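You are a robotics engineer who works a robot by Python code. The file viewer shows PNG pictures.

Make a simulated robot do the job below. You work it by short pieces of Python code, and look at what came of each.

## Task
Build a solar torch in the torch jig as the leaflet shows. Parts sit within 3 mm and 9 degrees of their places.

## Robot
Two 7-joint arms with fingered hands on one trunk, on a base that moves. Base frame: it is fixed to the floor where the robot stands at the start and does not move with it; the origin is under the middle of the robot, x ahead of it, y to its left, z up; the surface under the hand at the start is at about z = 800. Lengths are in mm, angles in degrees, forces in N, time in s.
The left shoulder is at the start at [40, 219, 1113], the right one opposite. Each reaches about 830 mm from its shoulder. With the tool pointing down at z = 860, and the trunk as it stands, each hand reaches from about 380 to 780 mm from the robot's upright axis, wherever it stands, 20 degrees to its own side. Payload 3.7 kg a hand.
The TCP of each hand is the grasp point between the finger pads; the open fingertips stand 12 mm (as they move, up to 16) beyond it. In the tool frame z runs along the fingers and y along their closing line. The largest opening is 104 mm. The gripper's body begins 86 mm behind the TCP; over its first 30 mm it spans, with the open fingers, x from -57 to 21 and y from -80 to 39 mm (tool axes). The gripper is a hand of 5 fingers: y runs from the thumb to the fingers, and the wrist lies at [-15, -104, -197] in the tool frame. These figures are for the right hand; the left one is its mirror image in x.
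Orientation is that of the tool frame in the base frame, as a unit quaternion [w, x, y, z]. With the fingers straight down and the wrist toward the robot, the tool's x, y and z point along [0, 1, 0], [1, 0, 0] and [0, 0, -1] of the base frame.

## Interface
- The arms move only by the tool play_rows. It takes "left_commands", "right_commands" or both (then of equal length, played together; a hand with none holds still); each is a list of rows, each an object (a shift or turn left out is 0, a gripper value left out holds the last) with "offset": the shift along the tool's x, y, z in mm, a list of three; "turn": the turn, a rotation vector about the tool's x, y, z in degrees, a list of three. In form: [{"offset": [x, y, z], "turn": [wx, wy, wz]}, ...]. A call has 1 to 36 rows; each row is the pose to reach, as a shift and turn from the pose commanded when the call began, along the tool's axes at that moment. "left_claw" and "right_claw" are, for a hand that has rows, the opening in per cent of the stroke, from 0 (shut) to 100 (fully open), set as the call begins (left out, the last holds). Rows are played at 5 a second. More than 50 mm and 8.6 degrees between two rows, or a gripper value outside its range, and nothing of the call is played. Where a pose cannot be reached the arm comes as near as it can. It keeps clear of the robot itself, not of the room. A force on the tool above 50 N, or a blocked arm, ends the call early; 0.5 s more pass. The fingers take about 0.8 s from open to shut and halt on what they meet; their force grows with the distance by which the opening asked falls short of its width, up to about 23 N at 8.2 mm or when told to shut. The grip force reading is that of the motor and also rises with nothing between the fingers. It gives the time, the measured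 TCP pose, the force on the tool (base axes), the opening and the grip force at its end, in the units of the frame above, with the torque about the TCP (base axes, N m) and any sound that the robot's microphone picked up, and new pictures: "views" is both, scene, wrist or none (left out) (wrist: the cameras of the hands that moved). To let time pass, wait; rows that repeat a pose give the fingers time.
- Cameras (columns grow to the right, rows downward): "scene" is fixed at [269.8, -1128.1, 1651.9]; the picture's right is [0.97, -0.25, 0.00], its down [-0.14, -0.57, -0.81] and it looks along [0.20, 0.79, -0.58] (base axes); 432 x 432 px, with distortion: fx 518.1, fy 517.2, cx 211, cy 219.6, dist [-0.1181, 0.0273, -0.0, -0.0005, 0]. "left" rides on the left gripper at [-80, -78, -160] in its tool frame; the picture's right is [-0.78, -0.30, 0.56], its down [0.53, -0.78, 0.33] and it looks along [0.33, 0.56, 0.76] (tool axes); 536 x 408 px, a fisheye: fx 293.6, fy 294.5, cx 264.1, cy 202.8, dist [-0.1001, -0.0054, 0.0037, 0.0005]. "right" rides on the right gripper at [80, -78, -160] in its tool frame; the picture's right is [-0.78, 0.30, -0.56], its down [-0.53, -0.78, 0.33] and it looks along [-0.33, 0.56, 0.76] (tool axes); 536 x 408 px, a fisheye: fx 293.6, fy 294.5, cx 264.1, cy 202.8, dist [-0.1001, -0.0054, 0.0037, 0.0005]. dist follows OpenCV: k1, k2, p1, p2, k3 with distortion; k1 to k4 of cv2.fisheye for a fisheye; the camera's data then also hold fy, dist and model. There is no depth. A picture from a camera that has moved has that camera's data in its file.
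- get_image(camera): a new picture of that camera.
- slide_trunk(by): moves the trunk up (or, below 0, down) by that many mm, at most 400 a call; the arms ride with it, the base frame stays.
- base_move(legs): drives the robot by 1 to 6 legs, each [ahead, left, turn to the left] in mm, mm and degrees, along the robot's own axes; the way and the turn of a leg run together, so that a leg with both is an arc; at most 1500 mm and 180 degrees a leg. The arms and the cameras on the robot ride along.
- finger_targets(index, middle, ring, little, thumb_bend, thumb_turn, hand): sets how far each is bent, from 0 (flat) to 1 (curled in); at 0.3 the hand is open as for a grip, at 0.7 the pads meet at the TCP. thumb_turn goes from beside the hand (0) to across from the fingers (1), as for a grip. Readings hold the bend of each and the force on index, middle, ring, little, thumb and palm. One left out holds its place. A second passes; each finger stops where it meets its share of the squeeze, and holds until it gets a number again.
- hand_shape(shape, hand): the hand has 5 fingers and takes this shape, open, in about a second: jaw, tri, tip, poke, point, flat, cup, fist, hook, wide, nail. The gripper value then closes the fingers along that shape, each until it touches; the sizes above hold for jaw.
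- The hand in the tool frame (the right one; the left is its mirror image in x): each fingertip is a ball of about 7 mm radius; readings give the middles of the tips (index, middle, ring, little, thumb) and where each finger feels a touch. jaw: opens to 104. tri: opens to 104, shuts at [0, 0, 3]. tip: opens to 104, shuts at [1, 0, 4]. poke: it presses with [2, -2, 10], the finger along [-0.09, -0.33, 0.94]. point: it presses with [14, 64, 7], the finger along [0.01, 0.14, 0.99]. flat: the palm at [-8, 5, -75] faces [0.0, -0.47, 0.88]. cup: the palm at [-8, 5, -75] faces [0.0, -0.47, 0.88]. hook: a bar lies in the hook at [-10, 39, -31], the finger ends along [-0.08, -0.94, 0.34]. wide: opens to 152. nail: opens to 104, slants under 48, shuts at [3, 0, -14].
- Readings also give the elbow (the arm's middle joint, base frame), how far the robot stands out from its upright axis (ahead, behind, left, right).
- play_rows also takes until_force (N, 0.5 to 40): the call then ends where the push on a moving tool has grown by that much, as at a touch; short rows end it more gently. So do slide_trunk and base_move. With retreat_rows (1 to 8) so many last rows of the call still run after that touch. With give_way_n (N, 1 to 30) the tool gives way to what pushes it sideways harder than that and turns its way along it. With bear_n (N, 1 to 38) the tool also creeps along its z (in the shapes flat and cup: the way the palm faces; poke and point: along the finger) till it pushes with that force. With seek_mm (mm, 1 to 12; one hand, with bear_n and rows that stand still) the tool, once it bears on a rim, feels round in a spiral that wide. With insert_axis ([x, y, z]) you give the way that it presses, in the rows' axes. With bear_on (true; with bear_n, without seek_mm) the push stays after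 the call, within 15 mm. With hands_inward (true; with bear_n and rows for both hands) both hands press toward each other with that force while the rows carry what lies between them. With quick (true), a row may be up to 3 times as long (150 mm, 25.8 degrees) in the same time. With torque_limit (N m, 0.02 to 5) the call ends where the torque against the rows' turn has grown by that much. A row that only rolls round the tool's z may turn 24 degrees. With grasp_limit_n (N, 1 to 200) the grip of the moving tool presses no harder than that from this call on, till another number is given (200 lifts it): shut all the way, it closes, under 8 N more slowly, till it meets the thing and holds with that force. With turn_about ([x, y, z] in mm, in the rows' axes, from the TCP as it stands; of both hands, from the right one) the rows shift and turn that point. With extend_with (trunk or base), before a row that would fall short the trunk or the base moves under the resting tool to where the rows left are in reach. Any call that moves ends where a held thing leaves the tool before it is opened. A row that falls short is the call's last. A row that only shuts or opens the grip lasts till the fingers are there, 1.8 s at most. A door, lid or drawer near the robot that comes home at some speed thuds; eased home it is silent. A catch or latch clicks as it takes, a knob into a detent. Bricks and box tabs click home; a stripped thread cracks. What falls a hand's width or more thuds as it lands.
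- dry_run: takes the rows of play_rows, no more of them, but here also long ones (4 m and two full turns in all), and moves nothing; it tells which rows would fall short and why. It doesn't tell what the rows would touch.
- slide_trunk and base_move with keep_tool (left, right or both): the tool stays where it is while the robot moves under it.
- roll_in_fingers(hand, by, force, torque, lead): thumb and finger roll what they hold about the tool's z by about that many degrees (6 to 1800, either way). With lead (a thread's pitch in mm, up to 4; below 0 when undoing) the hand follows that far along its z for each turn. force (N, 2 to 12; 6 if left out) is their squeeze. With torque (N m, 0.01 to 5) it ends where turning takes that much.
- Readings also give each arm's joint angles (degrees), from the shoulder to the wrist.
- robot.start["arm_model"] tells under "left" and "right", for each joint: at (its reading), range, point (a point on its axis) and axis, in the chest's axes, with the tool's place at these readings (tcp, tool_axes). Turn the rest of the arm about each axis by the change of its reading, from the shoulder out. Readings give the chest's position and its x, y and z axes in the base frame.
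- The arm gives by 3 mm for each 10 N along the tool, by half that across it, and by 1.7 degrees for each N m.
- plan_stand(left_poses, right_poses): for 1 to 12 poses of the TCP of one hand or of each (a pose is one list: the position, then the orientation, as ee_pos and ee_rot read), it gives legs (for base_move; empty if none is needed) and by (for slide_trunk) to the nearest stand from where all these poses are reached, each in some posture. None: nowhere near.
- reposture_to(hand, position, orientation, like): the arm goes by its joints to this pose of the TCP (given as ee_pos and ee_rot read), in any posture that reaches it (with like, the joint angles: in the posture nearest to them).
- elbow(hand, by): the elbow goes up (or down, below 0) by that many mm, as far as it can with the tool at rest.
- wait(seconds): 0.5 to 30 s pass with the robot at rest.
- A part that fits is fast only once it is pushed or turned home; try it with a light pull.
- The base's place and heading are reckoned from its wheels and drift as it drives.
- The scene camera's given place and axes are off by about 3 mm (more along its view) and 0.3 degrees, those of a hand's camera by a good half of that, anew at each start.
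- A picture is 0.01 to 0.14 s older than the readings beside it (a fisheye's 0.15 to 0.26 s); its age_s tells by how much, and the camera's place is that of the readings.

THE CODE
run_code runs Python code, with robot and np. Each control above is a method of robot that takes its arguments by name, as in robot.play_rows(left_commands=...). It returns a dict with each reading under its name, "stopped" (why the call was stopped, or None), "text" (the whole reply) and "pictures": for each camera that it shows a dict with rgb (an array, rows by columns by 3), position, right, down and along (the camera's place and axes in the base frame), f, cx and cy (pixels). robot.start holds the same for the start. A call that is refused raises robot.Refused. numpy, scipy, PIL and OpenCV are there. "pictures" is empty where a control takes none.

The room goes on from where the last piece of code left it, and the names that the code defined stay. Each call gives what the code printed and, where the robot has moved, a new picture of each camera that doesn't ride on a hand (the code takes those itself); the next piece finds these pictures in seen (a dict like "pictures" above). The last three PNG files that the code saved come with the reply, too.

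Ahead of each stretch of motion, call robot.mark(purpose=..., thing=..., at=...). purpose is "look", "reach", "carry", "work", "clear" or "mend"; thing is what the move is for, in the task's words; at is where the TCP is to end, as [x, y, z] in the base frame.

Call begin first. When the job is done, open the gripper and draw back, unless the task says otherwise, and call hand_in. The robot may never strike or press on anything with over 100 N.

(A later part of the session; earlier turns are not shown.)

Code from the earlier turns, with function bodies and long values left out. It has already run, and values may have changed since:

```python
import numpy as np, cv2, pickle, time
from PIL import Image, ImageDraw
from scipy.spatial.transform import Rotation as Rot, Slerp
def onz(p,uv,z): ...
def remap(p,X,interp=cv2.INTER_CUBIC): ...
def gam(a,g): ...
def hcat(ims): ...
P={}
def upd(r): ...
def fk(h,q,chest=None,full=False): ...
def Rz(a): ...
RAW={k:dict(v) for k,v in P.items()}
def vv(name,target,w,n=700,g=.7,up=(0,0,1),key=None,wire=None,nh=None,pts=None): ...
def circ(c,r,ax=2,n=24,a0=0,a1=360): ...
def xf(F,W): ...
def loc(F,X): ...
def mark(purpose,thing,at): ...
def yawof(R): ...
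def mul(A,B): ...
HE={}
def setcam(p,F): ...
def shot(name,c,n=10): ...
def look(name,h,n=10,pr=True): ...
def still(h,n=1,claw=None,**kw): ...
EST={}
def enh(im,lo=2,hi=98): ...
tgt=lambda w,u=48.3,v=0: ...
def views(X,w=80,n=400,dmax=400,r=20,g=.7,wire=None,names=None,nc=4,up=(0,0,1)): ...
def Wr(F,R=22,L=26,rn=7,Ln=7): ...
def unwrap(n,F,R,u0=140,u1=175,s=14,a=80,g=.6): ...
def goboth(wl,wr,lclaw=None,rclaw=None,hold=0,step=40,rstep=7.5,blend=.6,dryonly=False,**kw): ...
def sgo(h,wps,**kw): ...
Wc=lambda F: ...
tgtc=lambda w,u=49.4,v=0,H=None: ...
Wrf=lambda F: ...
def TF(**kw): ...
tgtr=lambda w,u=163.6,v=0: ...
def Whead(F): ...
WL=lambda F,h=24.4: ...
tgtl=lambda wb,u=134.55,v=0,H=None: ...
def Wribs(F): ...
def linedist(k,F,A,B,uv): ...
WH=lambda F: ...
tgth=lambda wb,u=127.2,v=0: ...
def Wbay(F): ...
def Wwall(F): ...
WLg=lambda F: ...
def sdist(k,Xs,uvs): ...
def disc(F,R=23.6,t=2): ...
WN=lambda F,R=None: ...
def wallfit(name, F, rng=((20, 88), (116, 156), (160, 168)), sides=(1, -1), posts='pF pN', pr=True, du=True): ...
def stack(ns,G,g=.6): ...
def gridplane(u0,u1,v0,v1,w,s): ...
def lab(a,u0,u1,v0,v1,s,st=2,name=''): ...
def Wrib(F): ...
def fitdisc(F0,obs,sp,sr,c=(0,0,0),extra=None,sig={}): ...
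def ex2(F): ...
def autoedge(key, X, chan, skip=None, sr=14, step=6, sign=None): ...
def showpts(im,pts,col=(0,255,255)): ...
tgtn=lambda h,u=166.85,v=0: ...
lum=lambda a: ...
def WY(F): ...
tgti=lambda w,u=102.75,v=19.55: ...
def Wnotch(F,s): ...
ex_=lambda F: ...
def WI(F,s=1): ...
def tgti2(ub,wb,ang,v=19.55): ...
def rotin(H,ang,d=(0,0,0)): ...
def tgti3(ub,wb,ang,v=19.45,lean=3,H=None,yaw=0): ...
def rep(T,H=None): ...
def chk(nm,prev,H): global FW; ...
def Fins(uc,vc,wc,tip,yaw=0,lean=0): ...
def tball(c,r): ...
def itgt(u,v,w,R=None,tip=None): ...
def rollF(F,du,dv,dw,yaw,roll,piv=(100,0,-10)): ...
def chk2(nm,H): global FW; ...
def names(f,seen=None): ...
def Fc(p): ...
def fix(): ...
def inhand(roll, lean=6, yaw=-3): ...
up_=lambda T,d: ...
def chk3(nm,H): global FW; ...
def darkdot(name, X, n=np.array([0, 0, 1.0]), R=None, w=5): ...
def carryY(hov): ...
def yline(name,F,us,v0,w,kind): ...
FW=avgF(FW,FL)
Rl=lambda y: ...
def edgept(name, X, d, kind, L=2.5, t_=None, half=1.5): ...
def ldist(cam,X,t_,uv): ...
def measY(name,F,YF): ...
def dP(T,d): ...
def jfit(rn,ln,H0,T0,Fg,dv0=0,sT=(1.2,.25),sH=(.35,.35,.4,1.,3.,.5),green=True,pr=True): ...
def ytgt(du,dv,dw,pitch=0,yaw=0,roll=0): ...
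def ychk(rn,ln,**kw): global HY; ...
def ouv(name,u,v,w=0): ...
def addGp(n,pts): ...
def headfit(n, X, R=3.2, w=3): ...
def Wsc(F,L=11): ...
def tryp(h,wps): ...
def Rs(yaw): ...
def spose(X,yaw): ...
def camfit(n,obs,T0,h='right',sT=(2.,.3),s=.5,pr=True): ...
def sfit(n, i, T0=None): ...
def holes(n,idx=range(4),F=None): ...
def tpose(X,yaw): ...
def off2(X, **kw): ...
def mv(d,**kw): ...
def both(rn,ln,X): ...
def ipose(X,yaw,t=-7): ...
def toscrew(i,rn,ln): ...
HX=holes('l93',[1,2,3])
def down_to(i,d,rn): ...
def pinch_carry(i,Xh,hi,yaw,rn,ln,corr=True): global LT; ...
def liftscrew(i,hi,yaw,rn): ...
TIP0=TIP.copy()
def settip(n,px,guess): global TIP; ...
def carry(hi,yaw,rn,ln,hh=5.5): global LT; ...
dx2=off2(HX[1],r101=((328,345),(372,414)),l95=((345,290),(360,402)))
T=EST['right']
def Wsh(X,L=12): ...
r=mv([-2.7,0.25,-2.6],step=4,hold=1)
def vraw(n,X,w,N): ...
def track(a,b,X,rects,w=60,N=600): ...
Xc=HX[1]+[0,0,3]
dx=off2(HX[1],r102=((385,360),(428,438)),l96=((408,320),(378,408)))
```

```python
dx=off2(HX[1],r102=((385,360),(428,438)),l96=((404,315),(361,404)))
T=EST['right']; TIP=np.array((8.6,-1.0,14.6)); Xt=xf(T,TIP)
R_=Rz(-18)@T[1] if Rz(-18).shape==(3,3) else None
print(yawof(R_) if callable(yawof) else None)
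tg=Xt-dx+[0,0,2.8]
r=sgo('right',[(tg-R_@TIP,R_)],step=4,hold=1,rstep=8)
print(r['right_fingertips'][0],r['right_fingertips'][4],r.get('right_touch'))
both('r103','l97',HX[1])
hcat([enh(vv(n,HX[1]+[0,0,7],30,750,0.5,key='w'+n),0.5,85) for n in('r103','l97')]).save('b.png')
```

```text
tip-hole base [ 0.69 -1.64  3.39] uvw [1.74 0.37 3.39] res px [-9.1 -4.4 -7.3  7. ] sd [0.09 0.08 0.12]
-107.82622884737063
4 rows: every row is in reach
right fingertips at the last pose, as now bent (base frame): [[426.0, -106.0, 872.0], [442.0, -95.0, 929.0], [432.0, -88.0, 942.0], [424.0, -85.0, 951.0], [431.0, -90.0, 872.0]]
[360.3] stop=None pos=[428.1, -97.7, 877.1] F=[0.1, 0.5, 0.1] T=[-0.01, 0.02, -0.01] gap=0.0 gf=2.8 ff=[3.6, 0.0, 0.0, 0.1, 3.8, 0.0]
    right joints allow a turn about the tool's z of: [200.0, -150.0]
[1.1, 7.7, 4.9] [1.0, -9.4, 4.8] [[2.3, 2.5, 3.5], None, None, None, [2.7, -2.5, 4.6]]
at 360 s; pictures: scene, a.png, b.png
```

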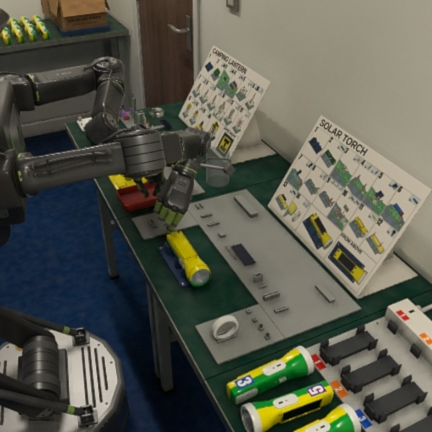

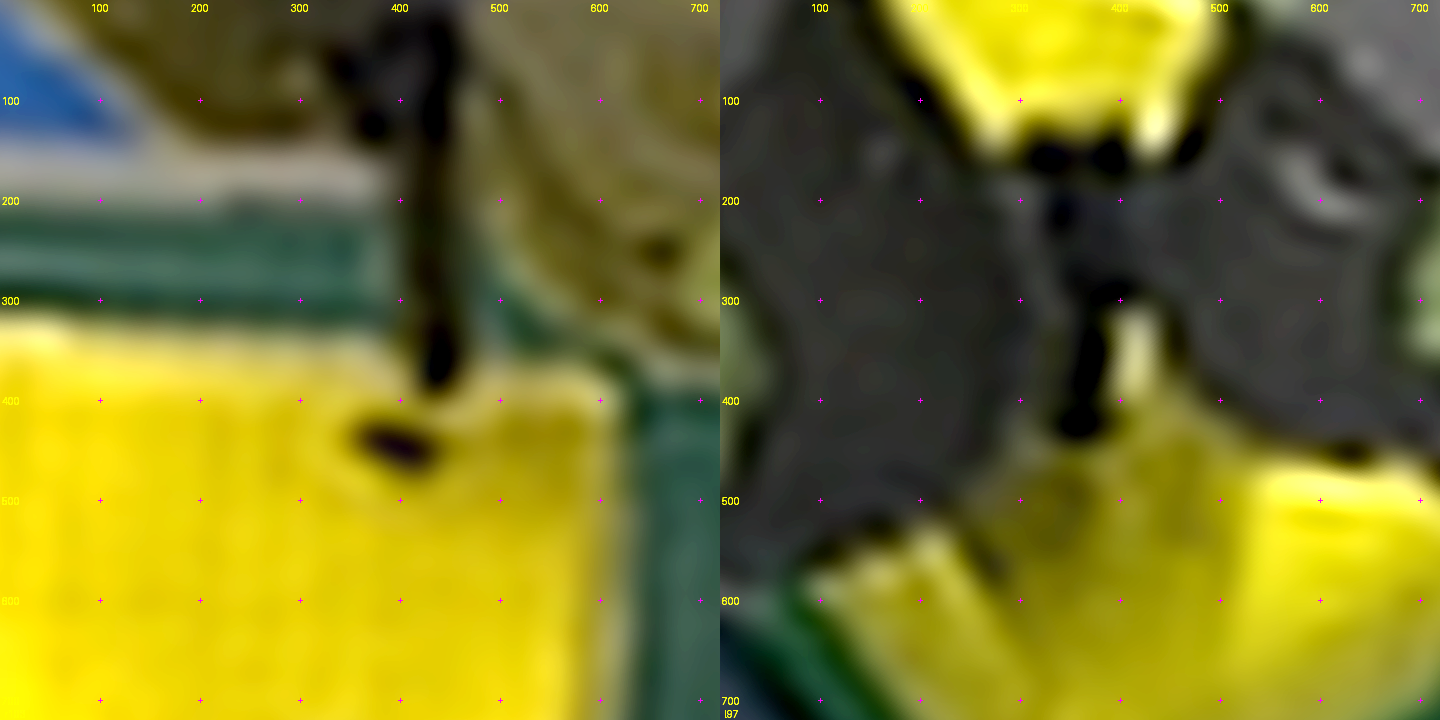

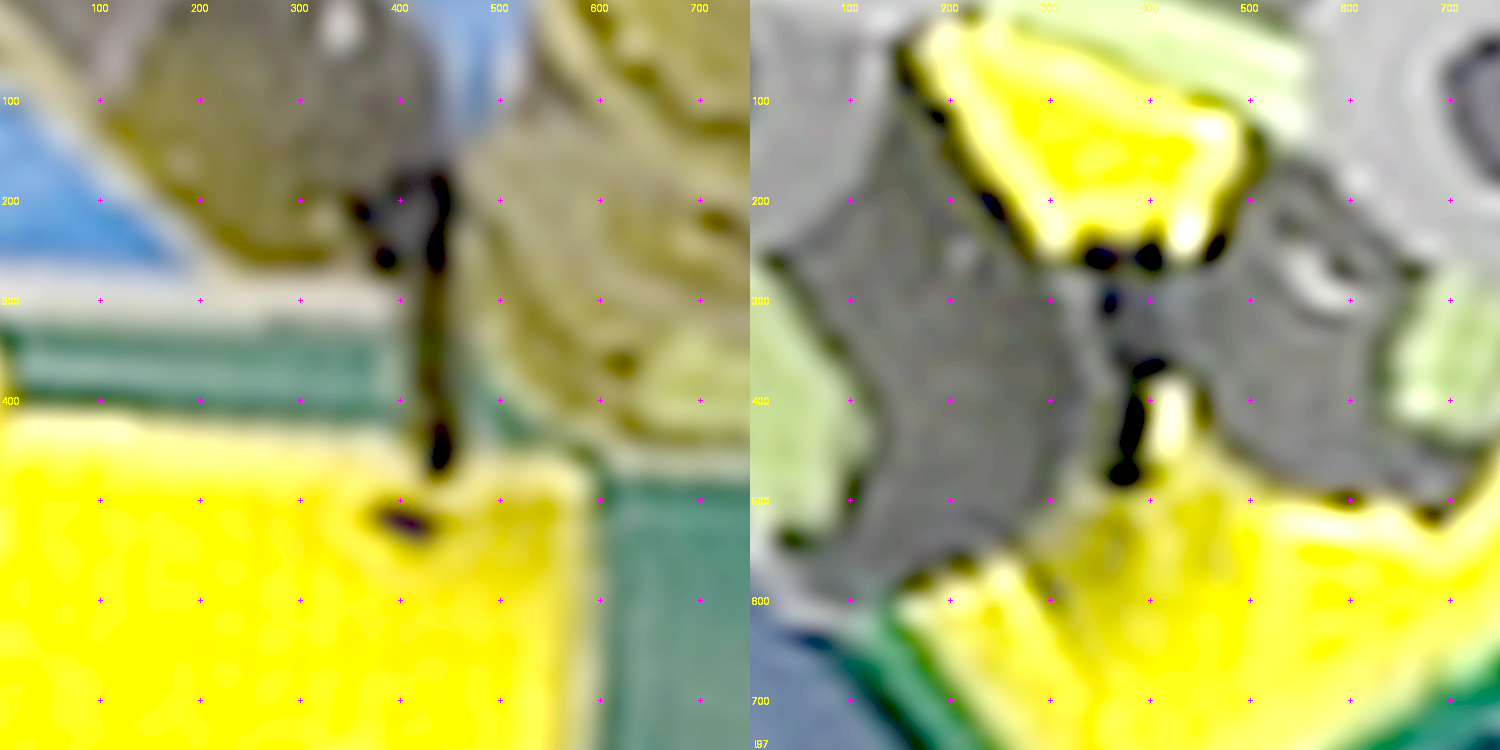

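```python
print(track('l96','l97',Xc,[(220,440,400,560)]))
for pl_ in [(358,420),(362,400),(355,425)]:
    dx=off2(HX[1],r103=((437,377),(396,447)),l97=(pl_,(361,404)))
for n in ('r103','l97'): print(loc(FW,P[n]['position']))
hcat([enh(vv(n,HX[1]+[0,0,2],14,700,0.5,key='w'+n),0.5,95) for n in('r103','l97')]).save('a.png')
```

```text
[(np.float64(-0.1), np.float64(0.0), 0.99)]
tip-hole base [-1.55  0.91  2.07] uvw [-1.19 -1.35  2.07] res px [-2.7 -0.9 -2.5  1.5] sd [0.09 0.08 0.12]
tip-hole base [-1.14  0.8   2.47] uvw [-1.   -0.97  2.47] res px [-9.2 -3.1 -8.4  5. ] sd [0.09 0.08 0.12]
tip-hole base [-1.62  0.98  1.99] uvw [-1.27 -1.41  1.99] res px [-0.3 -0.1 -0.3  0.2] sd [0.09 0.08 0.12]
[ -5.01 145.18 149.62]
[ -57.86 -100.66  223.43]
at 360 s; pictures: a.png
```

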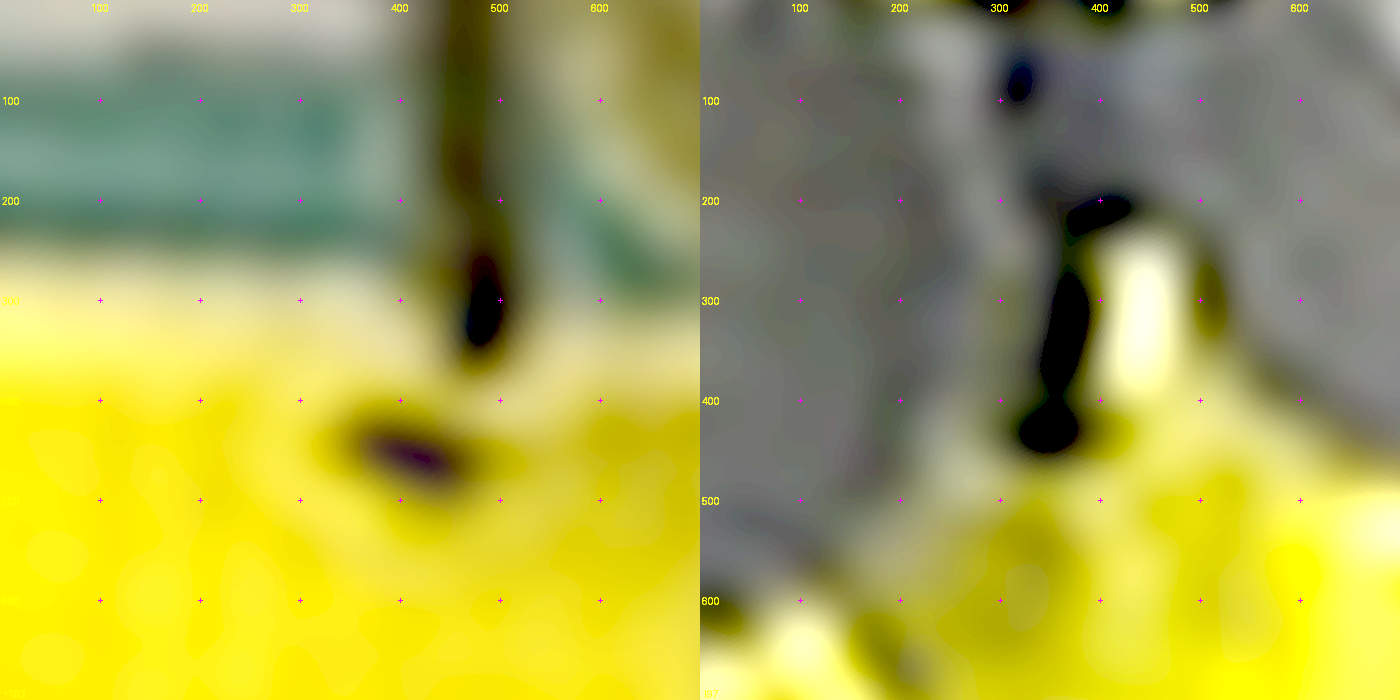

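```python
r=mv([1.55,-0.95,-0.3],step=4,hold=1)
both('r104','l98',HX[1])
print(track('l97','l98',Xc,[(130,240,270,370),(330,200,480,320),(220,440,400,560)]))
```

```text
[360.8] stop=None pos=[430.5, -99.6, 876.3] F=[0.2, -0.5, -0.5] T=[0.0, -0.03, 0.04] gap=0.0 gf=2.9 ff=[3.7, 0.1, 0.0, 0.0, 3.8, 0.1]
    right joints allow a turn about the tool's z of: [200.0, -150.0]
[(np.float64(-0.5), np.float64(-0.3), 0.96), (np.float64(-0.6), np.float64(0.0), 0.96), (np.float64(0.1), np.float64(-0.1), 0.99)]
at 361 s; pictures: scene, a.png
```

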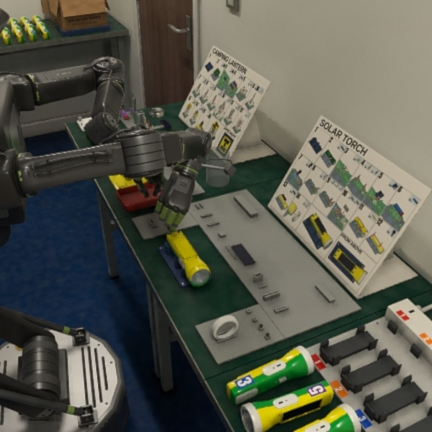

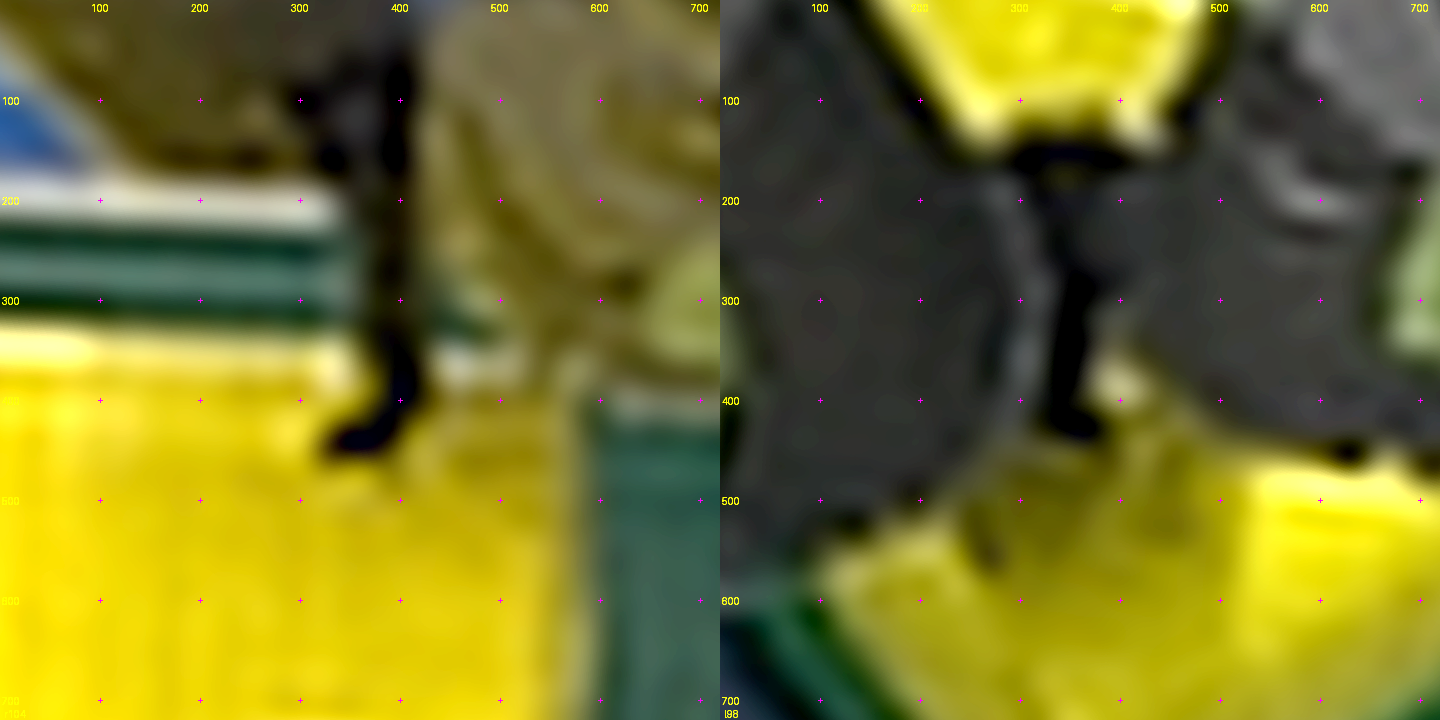

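```python
dx=off2(HX[1],r104=((400,405),(358,438)),l98=((338,415),(362,403)))
r=mv(-dx*[1,1,0]+[0,0,0.2],step=4,hold=1)
both('r105','l99',HX[1])
print(track('l98','l99',Xc,[(130,240,270,370),(330,200,480,320),(220,440,400,560)]))
```

```text
tip-hole base [-0.67  1.24  1.19] uvw [-1.34 -0.43  1.19] res px [-1.3 -0.4 -1.1  0.7] sd [0.09 0.08 0.12]
[361.2] stop=None pos=[430.8, -99.8, 876.9] F=[0.4, -0.3, -0.5] T=[0.01, 0.02, 0.01] gap=0.0 gf=3.0 ff=[3.7, 0.0, 0.0, 0.1, 3.8, 0.0]
    right joints allow a turn about the tool's z of: [210.0, -150.0]
[(np.float64(0.1), np.float64(-2.0), 0.89), (np.float64(0.1), np.float64(-2.6), 0.81), (np.float64(0.0), np.float64(0.0), 1.0)]
at 361 s; pictures: scene, a.png
```

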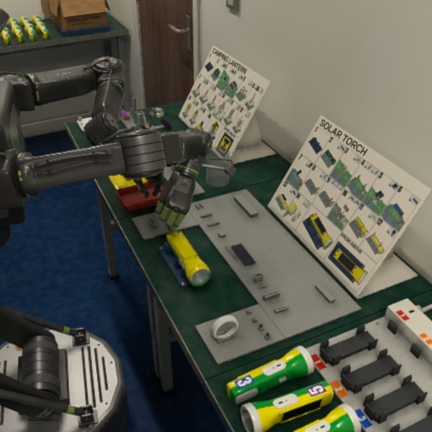

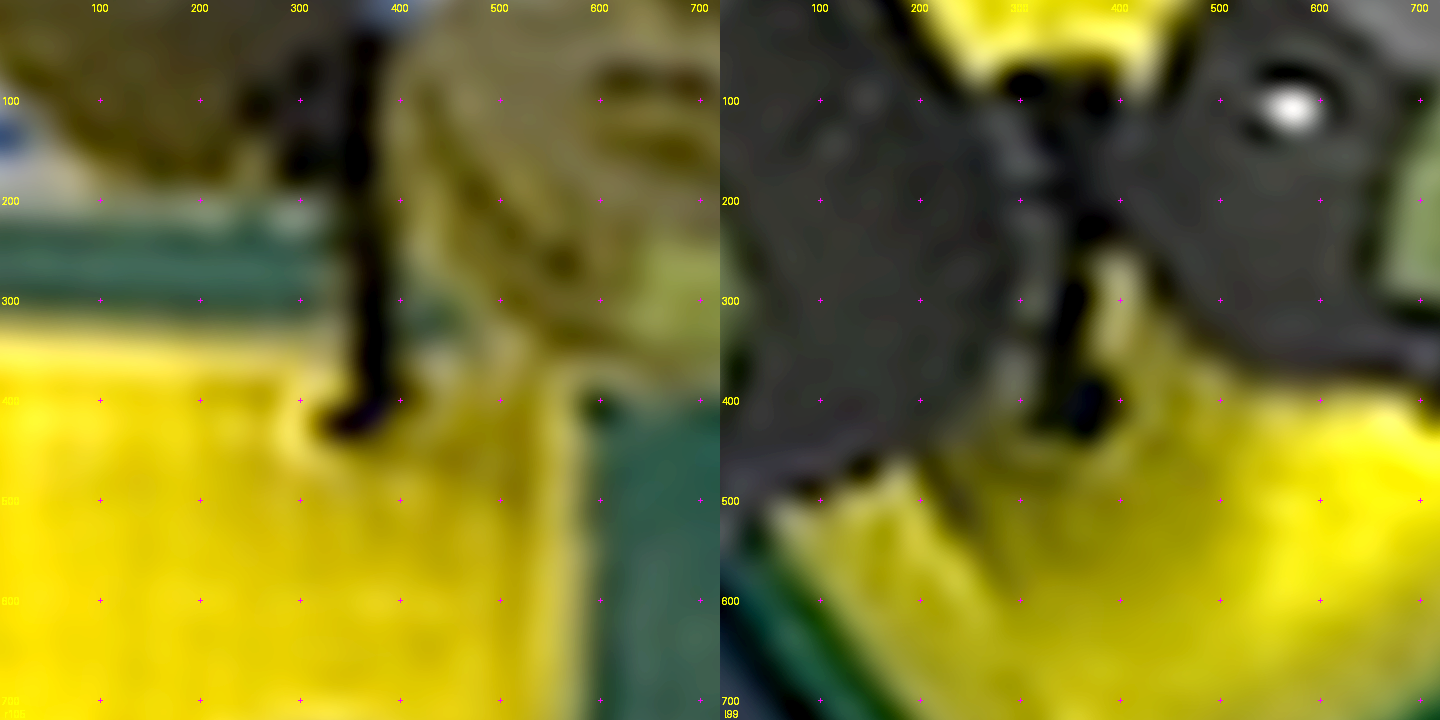

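```python
dx=off2(HX[1],r105=((378,400),(350,420)),l99=((341,349),(362,403)))
ns_=['r90','r91','r92','r93','r94','r101','r102','r103','r104','r105']
for n in ns_:
    st=RAW[n]['st']; q=np.array(st['right_joint angles']); F_=fk('right',q)
    print(n,q,st['right_ee_pos'],np.round(F_[0],1),st['right_elbow'])
q=np.array(RAW['r105']['st']['right_joint angles'])
def jac(q,pt):
    F0=fk('right',q); J=np.zeros((6,7))
    for j in range(7):
        q2=q.copy(); q2[j]+=.01; F1=fk('right',q2); J[:3,j]=(xf(F1,pt)-xf(F0,pt))/.01; J[3:,j]=Rot.from_matrix(F1[1]@F0[1].T).as_rotvec(degrees=True)/.01
    return J
J=jac(q,TIP); print('mm per 0.1deg (u,v,w rows)\n',np.round(FW[1].T@J[:3]*.1,2))
Jp=np.linalg.pinv(J)[:,:3]@FW[1]; print('deg per mm (cols u,v,w)\n',np.round(Jp,3))
print(np.round(np.linalg.svd(J)[2][-1],2))
```

```text
tip-hole base [1.06 0.76 2.11] uvw [-0.55  1.19  2.11] res px [-13.9  -4.6 -12.7   7.4] sd [0.09 0.08 0.12]
r90 [  96.8    1.7 -118.    66.6  -75.9  112.1  -37.7] [455.5, -98.0, 880.2] [453.  -97.4 880.3] [357.0, -211.8, 1170.1]
r91 [  96.7    1.9 -118.1   66.9  -76.1  111.8  -37.6] [454.4, -99.0, 877.4] [453.  -98.5 878.4] [356.9, -209.9, 1167.1]
r92 [  96.4    1.6 -118.2   66.5  -76.2  111.7  -37.7] [454.2, -98.4, 875.6] [453.1 -97.4 876.2] [358.7, -209.6, 1167.0]
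r93 [  96.3    1.5 -118.1   66.5  -76.1  111.7  -37.5] [454.1, -96.2, 874.9] [452.2 -96.  875.6] [356.2, -209.1, 1166.8]
r94 [  95.9    1.4 -118.3   66.1  -76.4  111.4  -37.6] [455.1, -97.2, 871.4] [453.2 -96.6 872. ] [356.5, -209.3, 1163.7]
r101 [  99.1    3.6 -119.4   74.1  -72.8  110.1  -32.9] [433.2, -100.1, 878.9] [ 431.3 -100.8  881.8] [354.9, -224.0, 1181.6]
r102 [  98.9    3.8 -119.4   75.   -72.7  109.8  -32.1] [428.8, -99.8, 878.1] [ 427.5 -100.6  879.1] [356.5, -224.4, 1179.8]
r103 [  96.6    5.  -117.8   68.   -64.5  111.8  -21.1] [428.1, -97.7, 877.1] [426.7 -97.1 879.3] [360.4, -228.7, 1166.5]
r104 [  96.4    4.9 -117.9   67.4  -64.8  111.9  -21.8] [430.5, -99.6, 876.3] [428.6 -98.2 878.2] [357.4, -228.5, 1165.8]
r105 [  96.5    5.1 -118.    67.4  -64.9  111.9  -22. ] [430.8, -99.8, 876.9] [ 429.6 -100.1  878.6] [357.2, -231.0, 1168.1]
mm per 0.1deg (u,v,w rows)
 [[ 0.09  0.65 -0.55 -0.17 -0.29  0.26  0.07]
 [ 0.48  0.08  0.13 -0.42 -0.28 -0.24  0.06]
 [ 0.68  0.02  0.26 -0.07  0.04  0.22 -0.  ]]
deg per mm (cols u,v,w)
 [[ 0.03 -0.05  0.11]
 [ 0.13 -0.14  0.03]
 [-0.03 -0.02  0.04]
 [ 0.08 -0.36  0.06]
 [-0.05 -0.06  0.06]
 [-0.02  0.08  0.08]
 [-0.07 -0.22  0.02]]
[-0.34  0.18  0.64 -0.   -0.52  0.38  0.19]
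at 361 s; pictures: none, as the robot has not moved
```

```python
R_F=FW[1]
seq1=dict(q='r90',pt=TIP0,pre=[((-25,-11,-16),-3)],mv=[((1.0,0,-2.68),0,(1.82,-.06,-1.81)),((-.67,.02,-2.27),0,(.7,-.5,-2.66)),((-1.39,.5,0),0,(-1.14,.5,-1.1))])
seq2=dict(q='r101',pt=TIP,pre=[((-6,-1,-10),0),((0,0,-3.5),0)],mv=[((-.76,-2.6,-2.6),0,(1.0,-2.2,-1.6)),((-1.74,-.37,-.6),-18,(-2.95,-1.75,-1.3)),((1.23,1.34,-.3),0,(-.12,.95,-.85)),((1.34,.43,.2),0,(.6,1.55,.75))])
def simseq(s,b,W=np.ones(7),ret=False):
    q=np.array(RAW[s['q']]['st']['right_joint angles']); e=np.zeros(7); out=[]
    def step(d,yw,q,e,adv):
        n=6; e0=e.copy(); J0=jac(q,s['pt'])
        for k in range(n):
            J=jac(q,s['pt']); dq=(W[:,None]*np.linalg.pinv(J*W))@np.r_[R_F@np.array(d,float),0,0,yw]/n
            e=np.clip(e-dq,-b,b)
            if adv: q=q+dq
        return q,e,np.array(d)+R_F.T@(jac(q,s['pt'])[:3]@e-J0[:3]@e0)
    for d,yw in s['pre']: q,e,_=step(d,yw,q,e,False)
    for d,yw,act in s['mv']:
        q,e,p=step(d,yw,q,e,True); out.append(p-np.array(act))
    return (np.array(out),q,e) if ret else np.array(out)
for b in (0,.03,.05,.075,.1,.125,.15,.2):
    o=np.vstack([simseq(seq1,b),simseq(seq2,b)]); print(b,'rms %.2f'%np.sqrt((o**2).mean()),np.round(o,1).tolist())
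```

```text
0 rms 0.91 [[-0.8, 0.1, -0.9], [-1.4, 0.5, 0.4], [-0.2, 0.0, 1.1], [-1.8, -0.4, -1.0], [1.2, 1.4, 0.7], [1.4, 0.4, 0.6], [0.7, -1.1, -0.6]]
0.03 rms 0.94 [[-1.7, -0.1, -0.8], [-1.0, 0.5, 0.4], [-0.1, 0.2, 0.9], [-2.0, -0.1, -1.0], [1.4, 1.3, 0.4], [1.0, 0.3, 0.7], [0.6, -1.3, -0.8]]
0.05 rms 0.98 [[-2.1, -0.2, -0.7], [-0.9, 0.6, 0.4], [-0.1, 0.3, 0.9], [-2.2, 0.0, -0.9], [1.5, 1.3, 0.1], [0.8, 0.3, 0.8], [0.4, -1.3, -0.7]]
0.075 rms 1.00 [[-2.5, -0.3, -0.6], [-0.9, 0.6, 0.4], [-0.1, 0.3, 0.9], [-2.1, 0.3, -0.9], [1.4, 1.2, -0.2], [0.7, 0.2, 0.8], [0.3, -1.2, -0.7]]
0.1 rms 1.03 [[-2.6, -0.4, -0.5], [-1.2, 0.6, 0.5], [-0.1, 0.3, 0.9], [-2.0, 0.5, -0.9], [1.3, 1.2, -0.5], [0.7, 0.2, 0.8], [0.2, -1.4, -0.6]]
0.125 rms 1.05 [[-2.6, -0.4, -0.5], [-1.6, 0.4, 0.6], [-0.1, 0.3, 0.9], [-2.0, 0.7, -0.8], [1.2, 1.1, -0.8], [0.8, 0.2, 0.8], [0.1, -1.5, -0.6]]
0.15 rms 1.06 [[-2.6, -0.4, -0.5], [-1.7, 0.3, 0.6], [-0.1, 0.3, 0.9], [-1.9, 0.9, -0.8], [1.0, 1.1, -1.1], [0.8, 0.2, 0.8], [0.1, -1.5, -0.6]]
0.2 rms 1.10 [[-2.6, -0.4, -0.5], [-1.7, 0.3, 0.6], [-0.1, 0.3, 0.9], [-1.8, 1.4, -0.7], [0.8, 1.0, -1.7], [0.9, 0.3, 0.8], [0.1, -1.5, -0.6]]
at 361 s; pictures: none, as the robot has not moved
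```

```python
r=robot.wait(seconds=0.5); upd(r); print(r['right_ee_pos'],r['right_joint angles'],r['right_fingertips'][0],r['right_fingertips'][4])
both('r106','l100',HX[1])
print(track('l99','l100',Xc,[(130,220,270,350),(330,180,480,300),(220,440,400,560)]))
print(track('r105','r106',Xc,[(100,330,280,560),(380,420,480,560)]))
print(RAW['r105']['age_s'],RAW['l99']['age_s'],RAW['r106']['age_s'])
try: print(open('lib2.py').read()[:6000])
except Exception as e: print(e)
```

```text
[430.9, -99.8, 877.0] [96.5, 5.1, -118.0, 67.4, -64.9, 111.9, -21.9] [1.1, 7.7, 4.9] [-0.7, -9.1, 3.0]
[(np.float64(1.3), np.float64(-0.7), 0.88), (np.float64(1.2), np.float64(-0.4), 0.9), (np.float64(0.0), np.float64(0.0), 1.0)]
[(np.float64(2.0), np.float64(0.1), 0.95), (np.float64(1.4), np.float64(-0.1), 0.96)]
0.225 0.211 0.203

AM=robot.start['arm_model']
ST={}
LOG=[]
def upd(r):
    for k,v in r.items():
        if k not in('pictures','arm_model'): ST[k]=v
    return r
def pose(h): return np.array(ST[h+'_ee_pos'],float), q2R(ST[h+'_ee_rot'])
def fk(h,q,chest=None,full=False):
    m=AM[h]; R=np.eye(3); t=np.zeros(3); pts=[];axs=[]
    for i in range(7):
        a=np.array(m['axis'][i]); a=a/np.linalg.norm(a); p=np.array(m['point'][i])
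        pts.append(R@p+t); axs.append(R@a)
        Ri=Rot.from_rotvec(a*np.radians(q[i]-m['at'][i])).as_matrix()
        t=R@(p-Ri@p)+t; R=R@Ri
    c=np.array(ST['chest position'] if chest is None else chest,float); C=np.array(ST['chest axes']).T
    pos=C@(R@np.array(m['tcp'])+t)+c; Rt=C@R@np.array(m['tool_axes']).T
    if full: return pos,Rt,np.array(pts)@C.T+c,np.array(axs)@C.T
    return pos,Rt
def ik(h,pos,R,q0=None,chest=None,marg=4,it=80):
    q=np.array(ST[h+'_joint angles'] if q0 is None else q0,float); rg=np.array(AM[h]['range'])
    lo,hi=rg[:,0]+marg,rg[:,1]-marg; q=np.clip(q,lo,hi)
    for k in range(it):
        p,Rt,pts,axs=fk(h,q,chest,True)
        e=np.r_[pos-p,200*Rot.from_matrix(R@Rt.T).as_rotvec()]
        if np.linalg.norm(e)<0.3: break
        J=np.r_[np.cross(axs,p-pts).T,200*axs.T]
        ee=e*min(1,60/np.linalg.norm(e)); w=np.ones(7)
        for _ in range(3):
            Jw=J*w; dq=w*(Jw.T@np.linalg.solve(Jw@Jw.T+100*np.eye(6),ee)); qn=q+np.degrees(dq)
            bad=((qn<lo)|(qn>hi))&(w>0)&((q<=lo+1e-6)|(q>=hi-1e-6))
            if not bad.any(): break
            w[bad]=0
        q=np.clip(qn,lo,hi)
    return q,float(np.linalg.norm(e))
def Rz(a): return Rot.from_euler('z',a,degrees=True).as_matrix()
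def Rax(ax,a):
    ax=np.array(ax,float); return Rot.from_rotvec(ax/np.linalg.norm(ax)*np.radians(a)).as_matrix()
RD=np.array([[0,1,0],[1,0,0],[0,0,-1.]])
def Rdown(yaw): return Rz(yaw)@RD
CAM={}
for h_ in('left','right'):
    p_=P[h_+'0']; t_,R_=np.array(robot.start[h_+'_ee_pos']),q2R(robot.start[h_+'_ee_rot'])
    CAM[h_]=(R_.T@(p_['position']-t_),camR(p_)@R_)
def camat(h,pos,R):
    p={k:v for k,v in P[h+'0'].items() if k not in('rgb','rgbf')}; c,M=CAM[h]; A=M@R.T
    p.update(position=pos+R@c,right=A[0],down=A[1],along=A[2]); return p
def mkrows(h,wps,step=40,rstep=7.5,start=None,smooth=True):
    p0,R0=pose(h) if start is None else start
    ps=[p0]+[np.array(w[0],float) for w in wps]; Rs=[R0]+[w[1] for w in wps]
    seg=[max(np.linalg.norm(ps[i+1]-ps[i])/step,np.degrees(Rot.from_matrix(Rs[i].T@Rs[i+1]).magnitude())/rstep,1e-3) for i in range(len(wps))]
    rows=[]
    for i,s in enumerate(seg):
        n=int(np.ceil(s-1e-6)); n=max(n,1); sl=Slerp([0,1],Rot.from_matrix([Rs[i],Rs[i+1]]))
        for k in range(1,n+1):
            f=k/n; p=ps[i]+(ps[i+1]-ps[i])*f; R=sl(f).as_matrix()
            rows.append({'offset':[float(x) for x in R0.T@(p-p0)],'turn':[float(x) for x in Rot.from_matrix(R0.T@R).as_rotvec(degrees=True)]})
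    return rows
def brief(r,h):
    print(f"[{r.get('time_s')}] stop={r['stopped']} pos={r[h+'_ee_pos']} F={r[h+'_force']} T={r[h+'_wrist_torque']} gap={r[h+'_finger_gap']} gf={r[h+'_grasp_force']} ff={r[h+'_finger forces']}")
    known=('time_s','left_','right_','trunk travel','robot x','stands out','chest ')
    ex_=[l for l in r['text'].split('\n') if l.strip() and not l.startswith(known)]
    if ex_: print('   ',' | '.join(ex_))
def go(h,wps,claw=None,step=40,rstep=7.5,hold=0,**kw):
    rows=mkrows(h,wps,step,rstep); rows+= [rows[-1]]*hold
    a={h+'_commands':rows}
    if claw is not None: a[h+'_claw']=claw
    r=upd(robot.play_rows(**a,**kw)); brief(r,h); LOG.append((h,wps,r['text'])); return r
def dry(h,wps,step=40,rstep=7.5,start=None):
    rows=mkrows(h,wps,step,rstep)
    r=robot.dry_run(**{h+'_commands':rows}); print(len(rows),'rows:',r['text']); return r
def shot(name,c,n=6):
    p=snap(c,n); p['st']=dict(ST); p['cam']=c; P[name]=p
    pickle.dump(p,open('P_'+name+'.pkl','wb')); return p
at 362 s; pictures: scene, a.png
```

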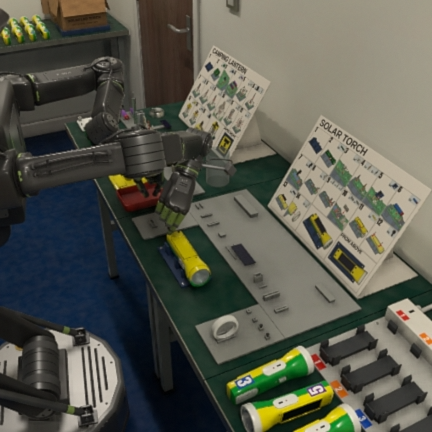

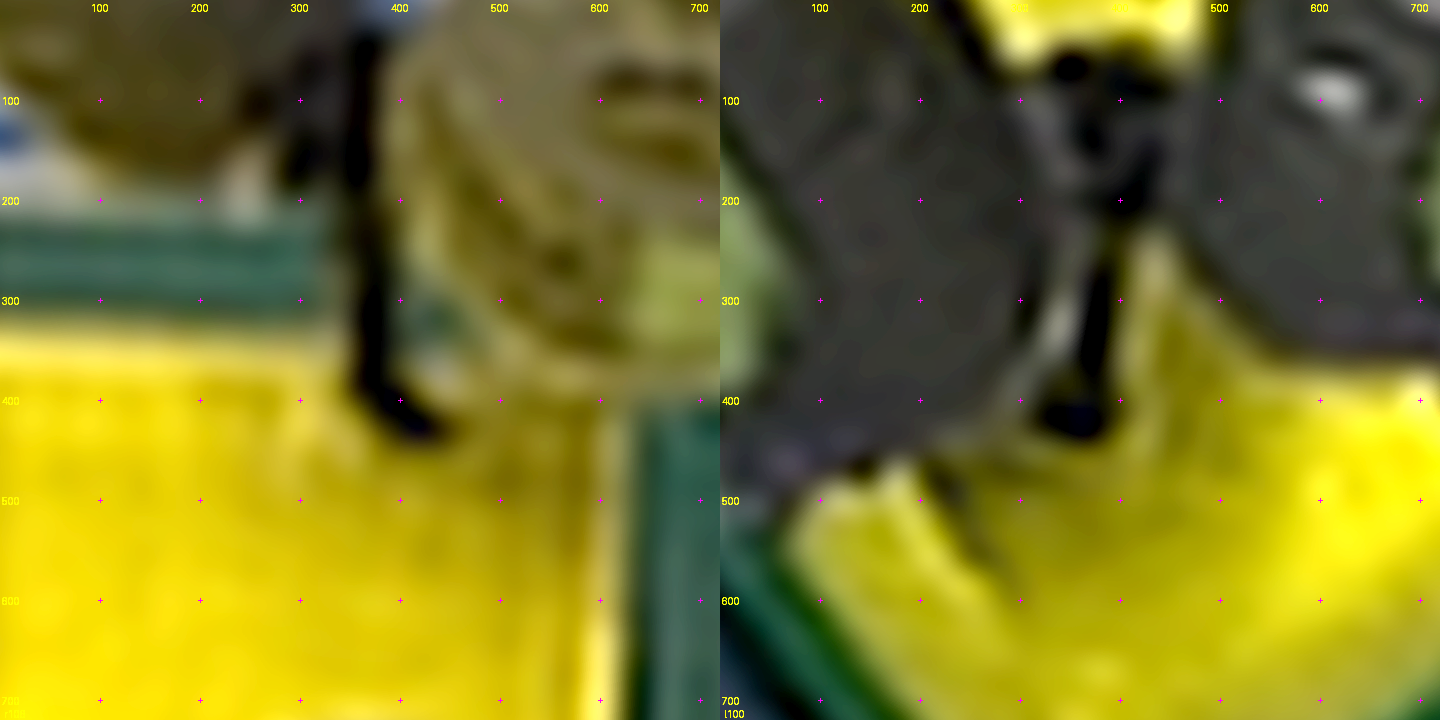

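```python
dx=off2(HX[1],r106=((378,392),(412,422)),l100=((378,335),(361,404)))
r=mv(-dx*[1,1,0]+[0,0,-.2],step=4,hold=3)
both('r107','l101',HX[1])
print(track('l100','l101',Xc,[(130,220,270,350),(330,180,480,300),(220,440,400,560)]))
print(track('r106','r107',Xc,[(100,330,280,560),(380,420,480,560)]))
```

```text
tip-hole base [ 1.12 -1.02  2.08] uvw [1.22 0.91 2.08] res px [-3.7 -1.2 -3.4  1.9] sd [0.09 0.08 0.12]
[362.6] stop=None pos=[429.9, -99.3, 876.1] F=[0.4, 0.0, 1.1] T=[-0.03, 0.01, -0.02] gap=0.0 gf=2.8 ff=[3.8, 0.0, 0.1, 0.1, 3.8, 0.0]
    right joints allow a turn about the tool's z of: [200.0, -150.0]
[(np.float64(-0.3), np.float64(1.4), 0.86), (np.float64(-0.5), np.float64(1.6), 0.91), (np.float64(0.0), np.float64(0.0), 1.0)]
[(np.float64(-0.5), np.float64(0.3), 0.89), (np.float64(-0.1), np.float64(0.3), 0.93)]
at 363 s; pictures: scene, a.png
```

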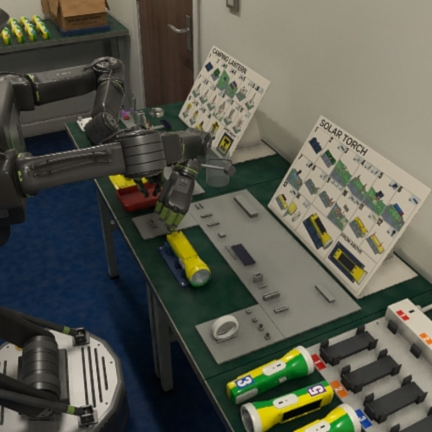

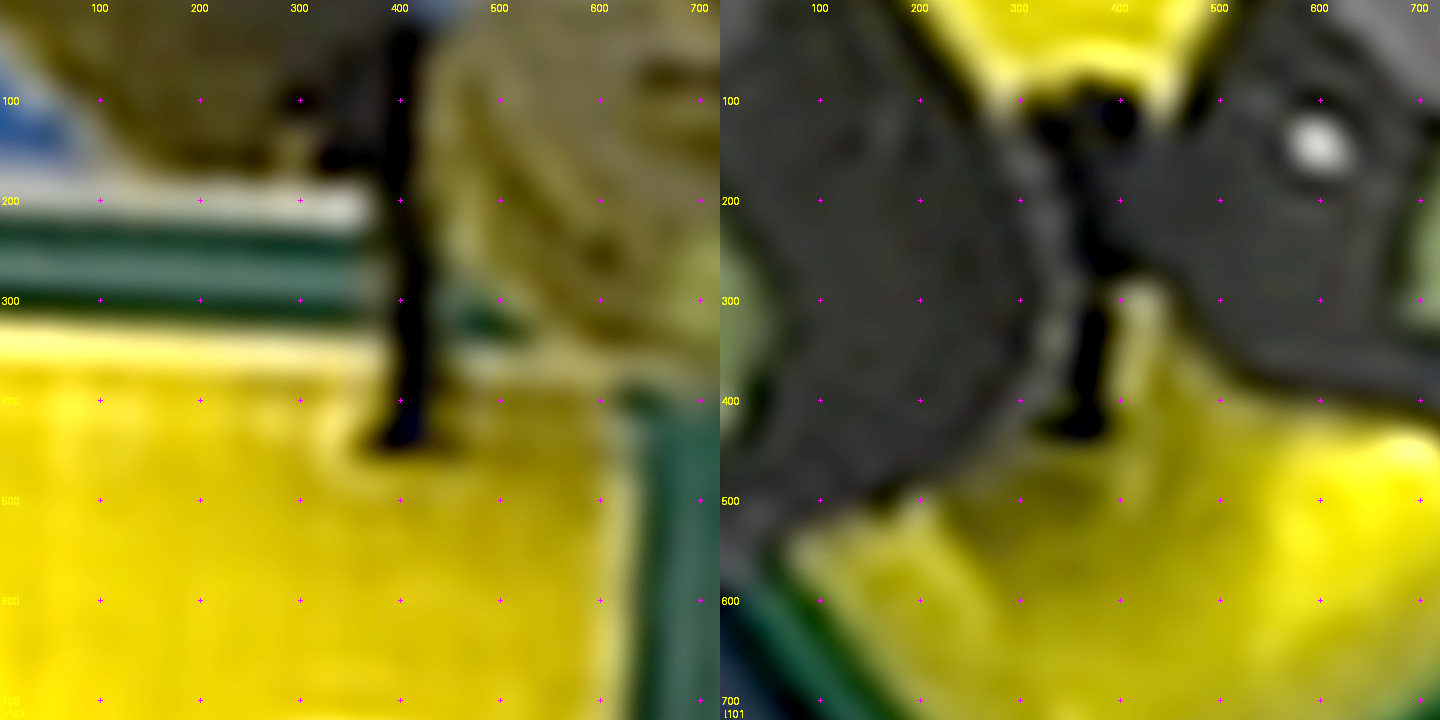

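```python
r=mv(FW[1]@np.array((0.15,0,-6.8)),step=1.1,ease=False,until_force=1.8)
both('r108','l102',HX[1])
hcat([vv(n,HX[1]+[0,0,4],45,720,0.6,key='w'+n,wire=[circ(HX[1],1.4)]) for n in('r108','l102')]).save('b.png')
```

```text
[364.4] stop=None pos=[430.1, -99.7, 869.7] F=[0.1, 0.7, 0.2] T=[-0.01, -0.01, 0.0] gap=0.0 gf=2.5 ff=[3.6, 0.0, 0.0, 0.0, 3.8, 0.0]
    right joints allow a turn about the tool's z of: [200.0, -150.0]
at 364 s; pictures: scene, a.png, b.png
```

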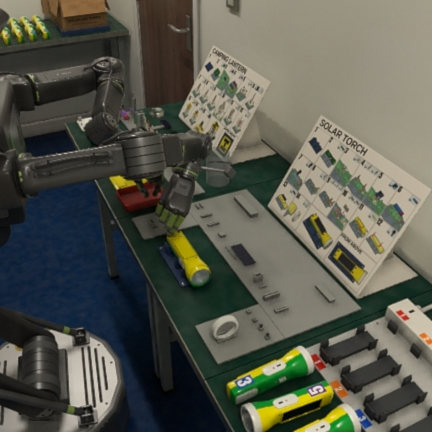

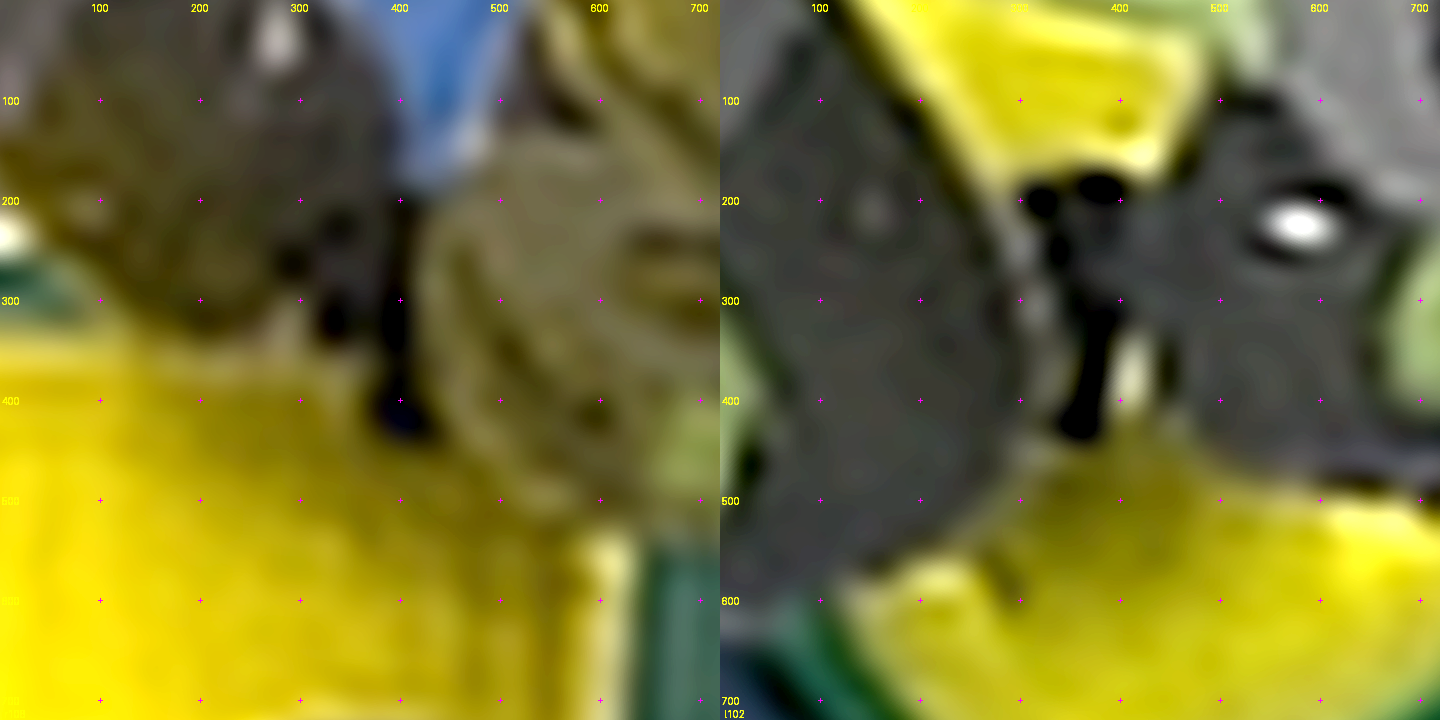

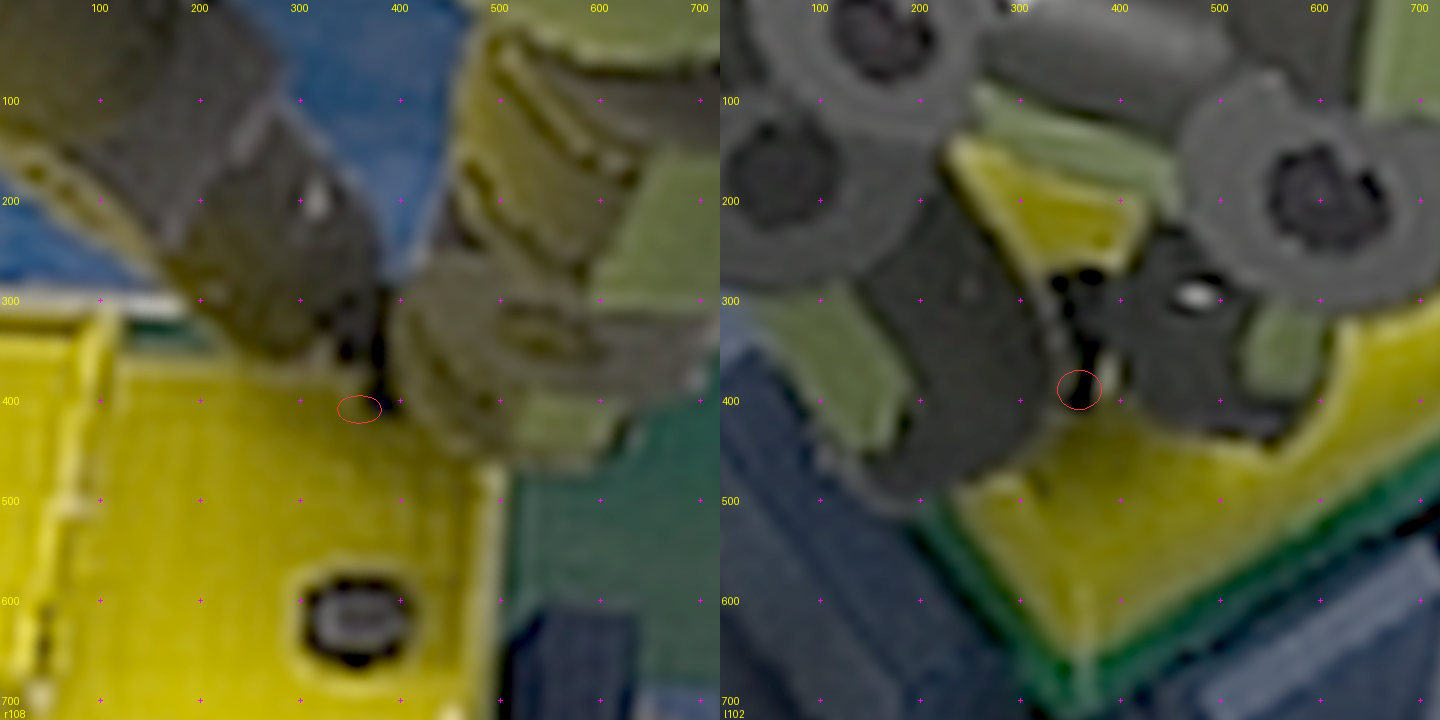

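```python
def drop_press(i,hi,yaw,rn,rn2,ln2,fit=True):
    r=still('right',2,claw=14)
    if fit: look(rn,'right')
    else: shot(rn,'right'); P[rn]=setcam(P[rn],mul(EST['right'],HE['right']))
    uv,sc=headfit(rn,HX[hi]+[0,0,1.1],w=3.5); Xh=onz(P[rn],uv,HX[hi][2]+1.1); print('head',loc(FW,Xh),sc)
    vv(rn,HX[hi]+[0,0,4],45,600,0.6,wire=[circ(Xh+[0,0,1.1],3.2),circ(Xh-[0,0,1.1],3.2)]).save('b.png')
    if sc<20 or np.linalg.norm(Xh-HX[hi]-[0,0,1.1])>3.2: raise RuntimeError('check the head')
    T=EST['right']; top=Xh+[0,0,1.1+7.3]
    mark('work','screw %d'%(i+1),ipose(top,yaw)[0])
    r=sgo('right',[(T[0]+[0,1,7],T[1]),ipose(top+[0,0,3],yaw)],step=8,blend=.5)
    r=still('right',6,bear_n=7,insert_axis=list(EST['right'][1].T@np.array((0,0,-1.))))
    both(rn2,ln2,HX[hi])
    hcat([vv(n,HX[hi]+[0,0,4],45,600,0.6,key='w'+n,wire=[circ(HX[hi],1.4)]) for n in(rn2,ln2)]).save('a.png')
drop_press(1,1,-104,'r109','r110','l103')
```

```text
[365.9] stop=None pos=[430.1, -99.8, 869.8] F=[0.4, 0.3, -0.4] T=[-0.01, -0.02, 0.02] gap=12.9 gf=0.1 ff=[0.0, 0.1, 0.1, 0.1, 0.1, 0.0]
    right joints allow a turn about the tool's z of: [200.0, -150.0]
   tips [-0.4, 15.1, 4.5] [0.0, -14.9, 3.5] touch None meanF [0.18, -0.29, -0.06]
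r109 7 before 3.01 after 0.21 [ 0.35  2.14  0.19 -0.   -0.01  0.09]
  true [ 429.39 -101.69  869.88] bias [-0.71 -1.89  0.08] yaw -107.9 bolts 2
head [  7.19 -10.91  17.9 ] 35.619371346518484
4 rows: every row is in reach
right fingertips at the last pose, as now bent (base frame): [[431.0, -101.0, 872.0], [445.0, -91.0, 924.0], [434.0, -87.0, 939.0], [425.0, -87.0, 950.0], [439.0, -72.0, 876.0]]
[367.2] stop=None pos=[435.0, -86.5, 878.3] F=[0.7, 0.3, -0.3] T=[0.01, -0.04, 0.0] gap=12.9 gf=0.1 ff=[0.1, 0.0, 0.0, 0.0, 0.0, 0.0]
    right joints allow a turn about the tool's z of: [210.0, -150.0]
[368.6] stop=None pos=[436.0, -88.6, 875.5] F=[-1.8, 0.4, 6.4] T=[-0.11, 0.07, -0.01] gap=13.4 gf=0.1 ff=[6.6, 0.0, 0.0, 0.1, 0.1, 0.0]
    right joints allow a turn about the tool's z of: [210.0, -150.0] | heard: snap
   tips [0.1, 14.2, 4.4] [0.0, -14.9, 3.5] touch [[4.0, 16.2, 12.1], None, None, None, None] meanF [-0.72, -0.73, 6.39]
at 369 s; pictures: scene, b.png, a.png
```

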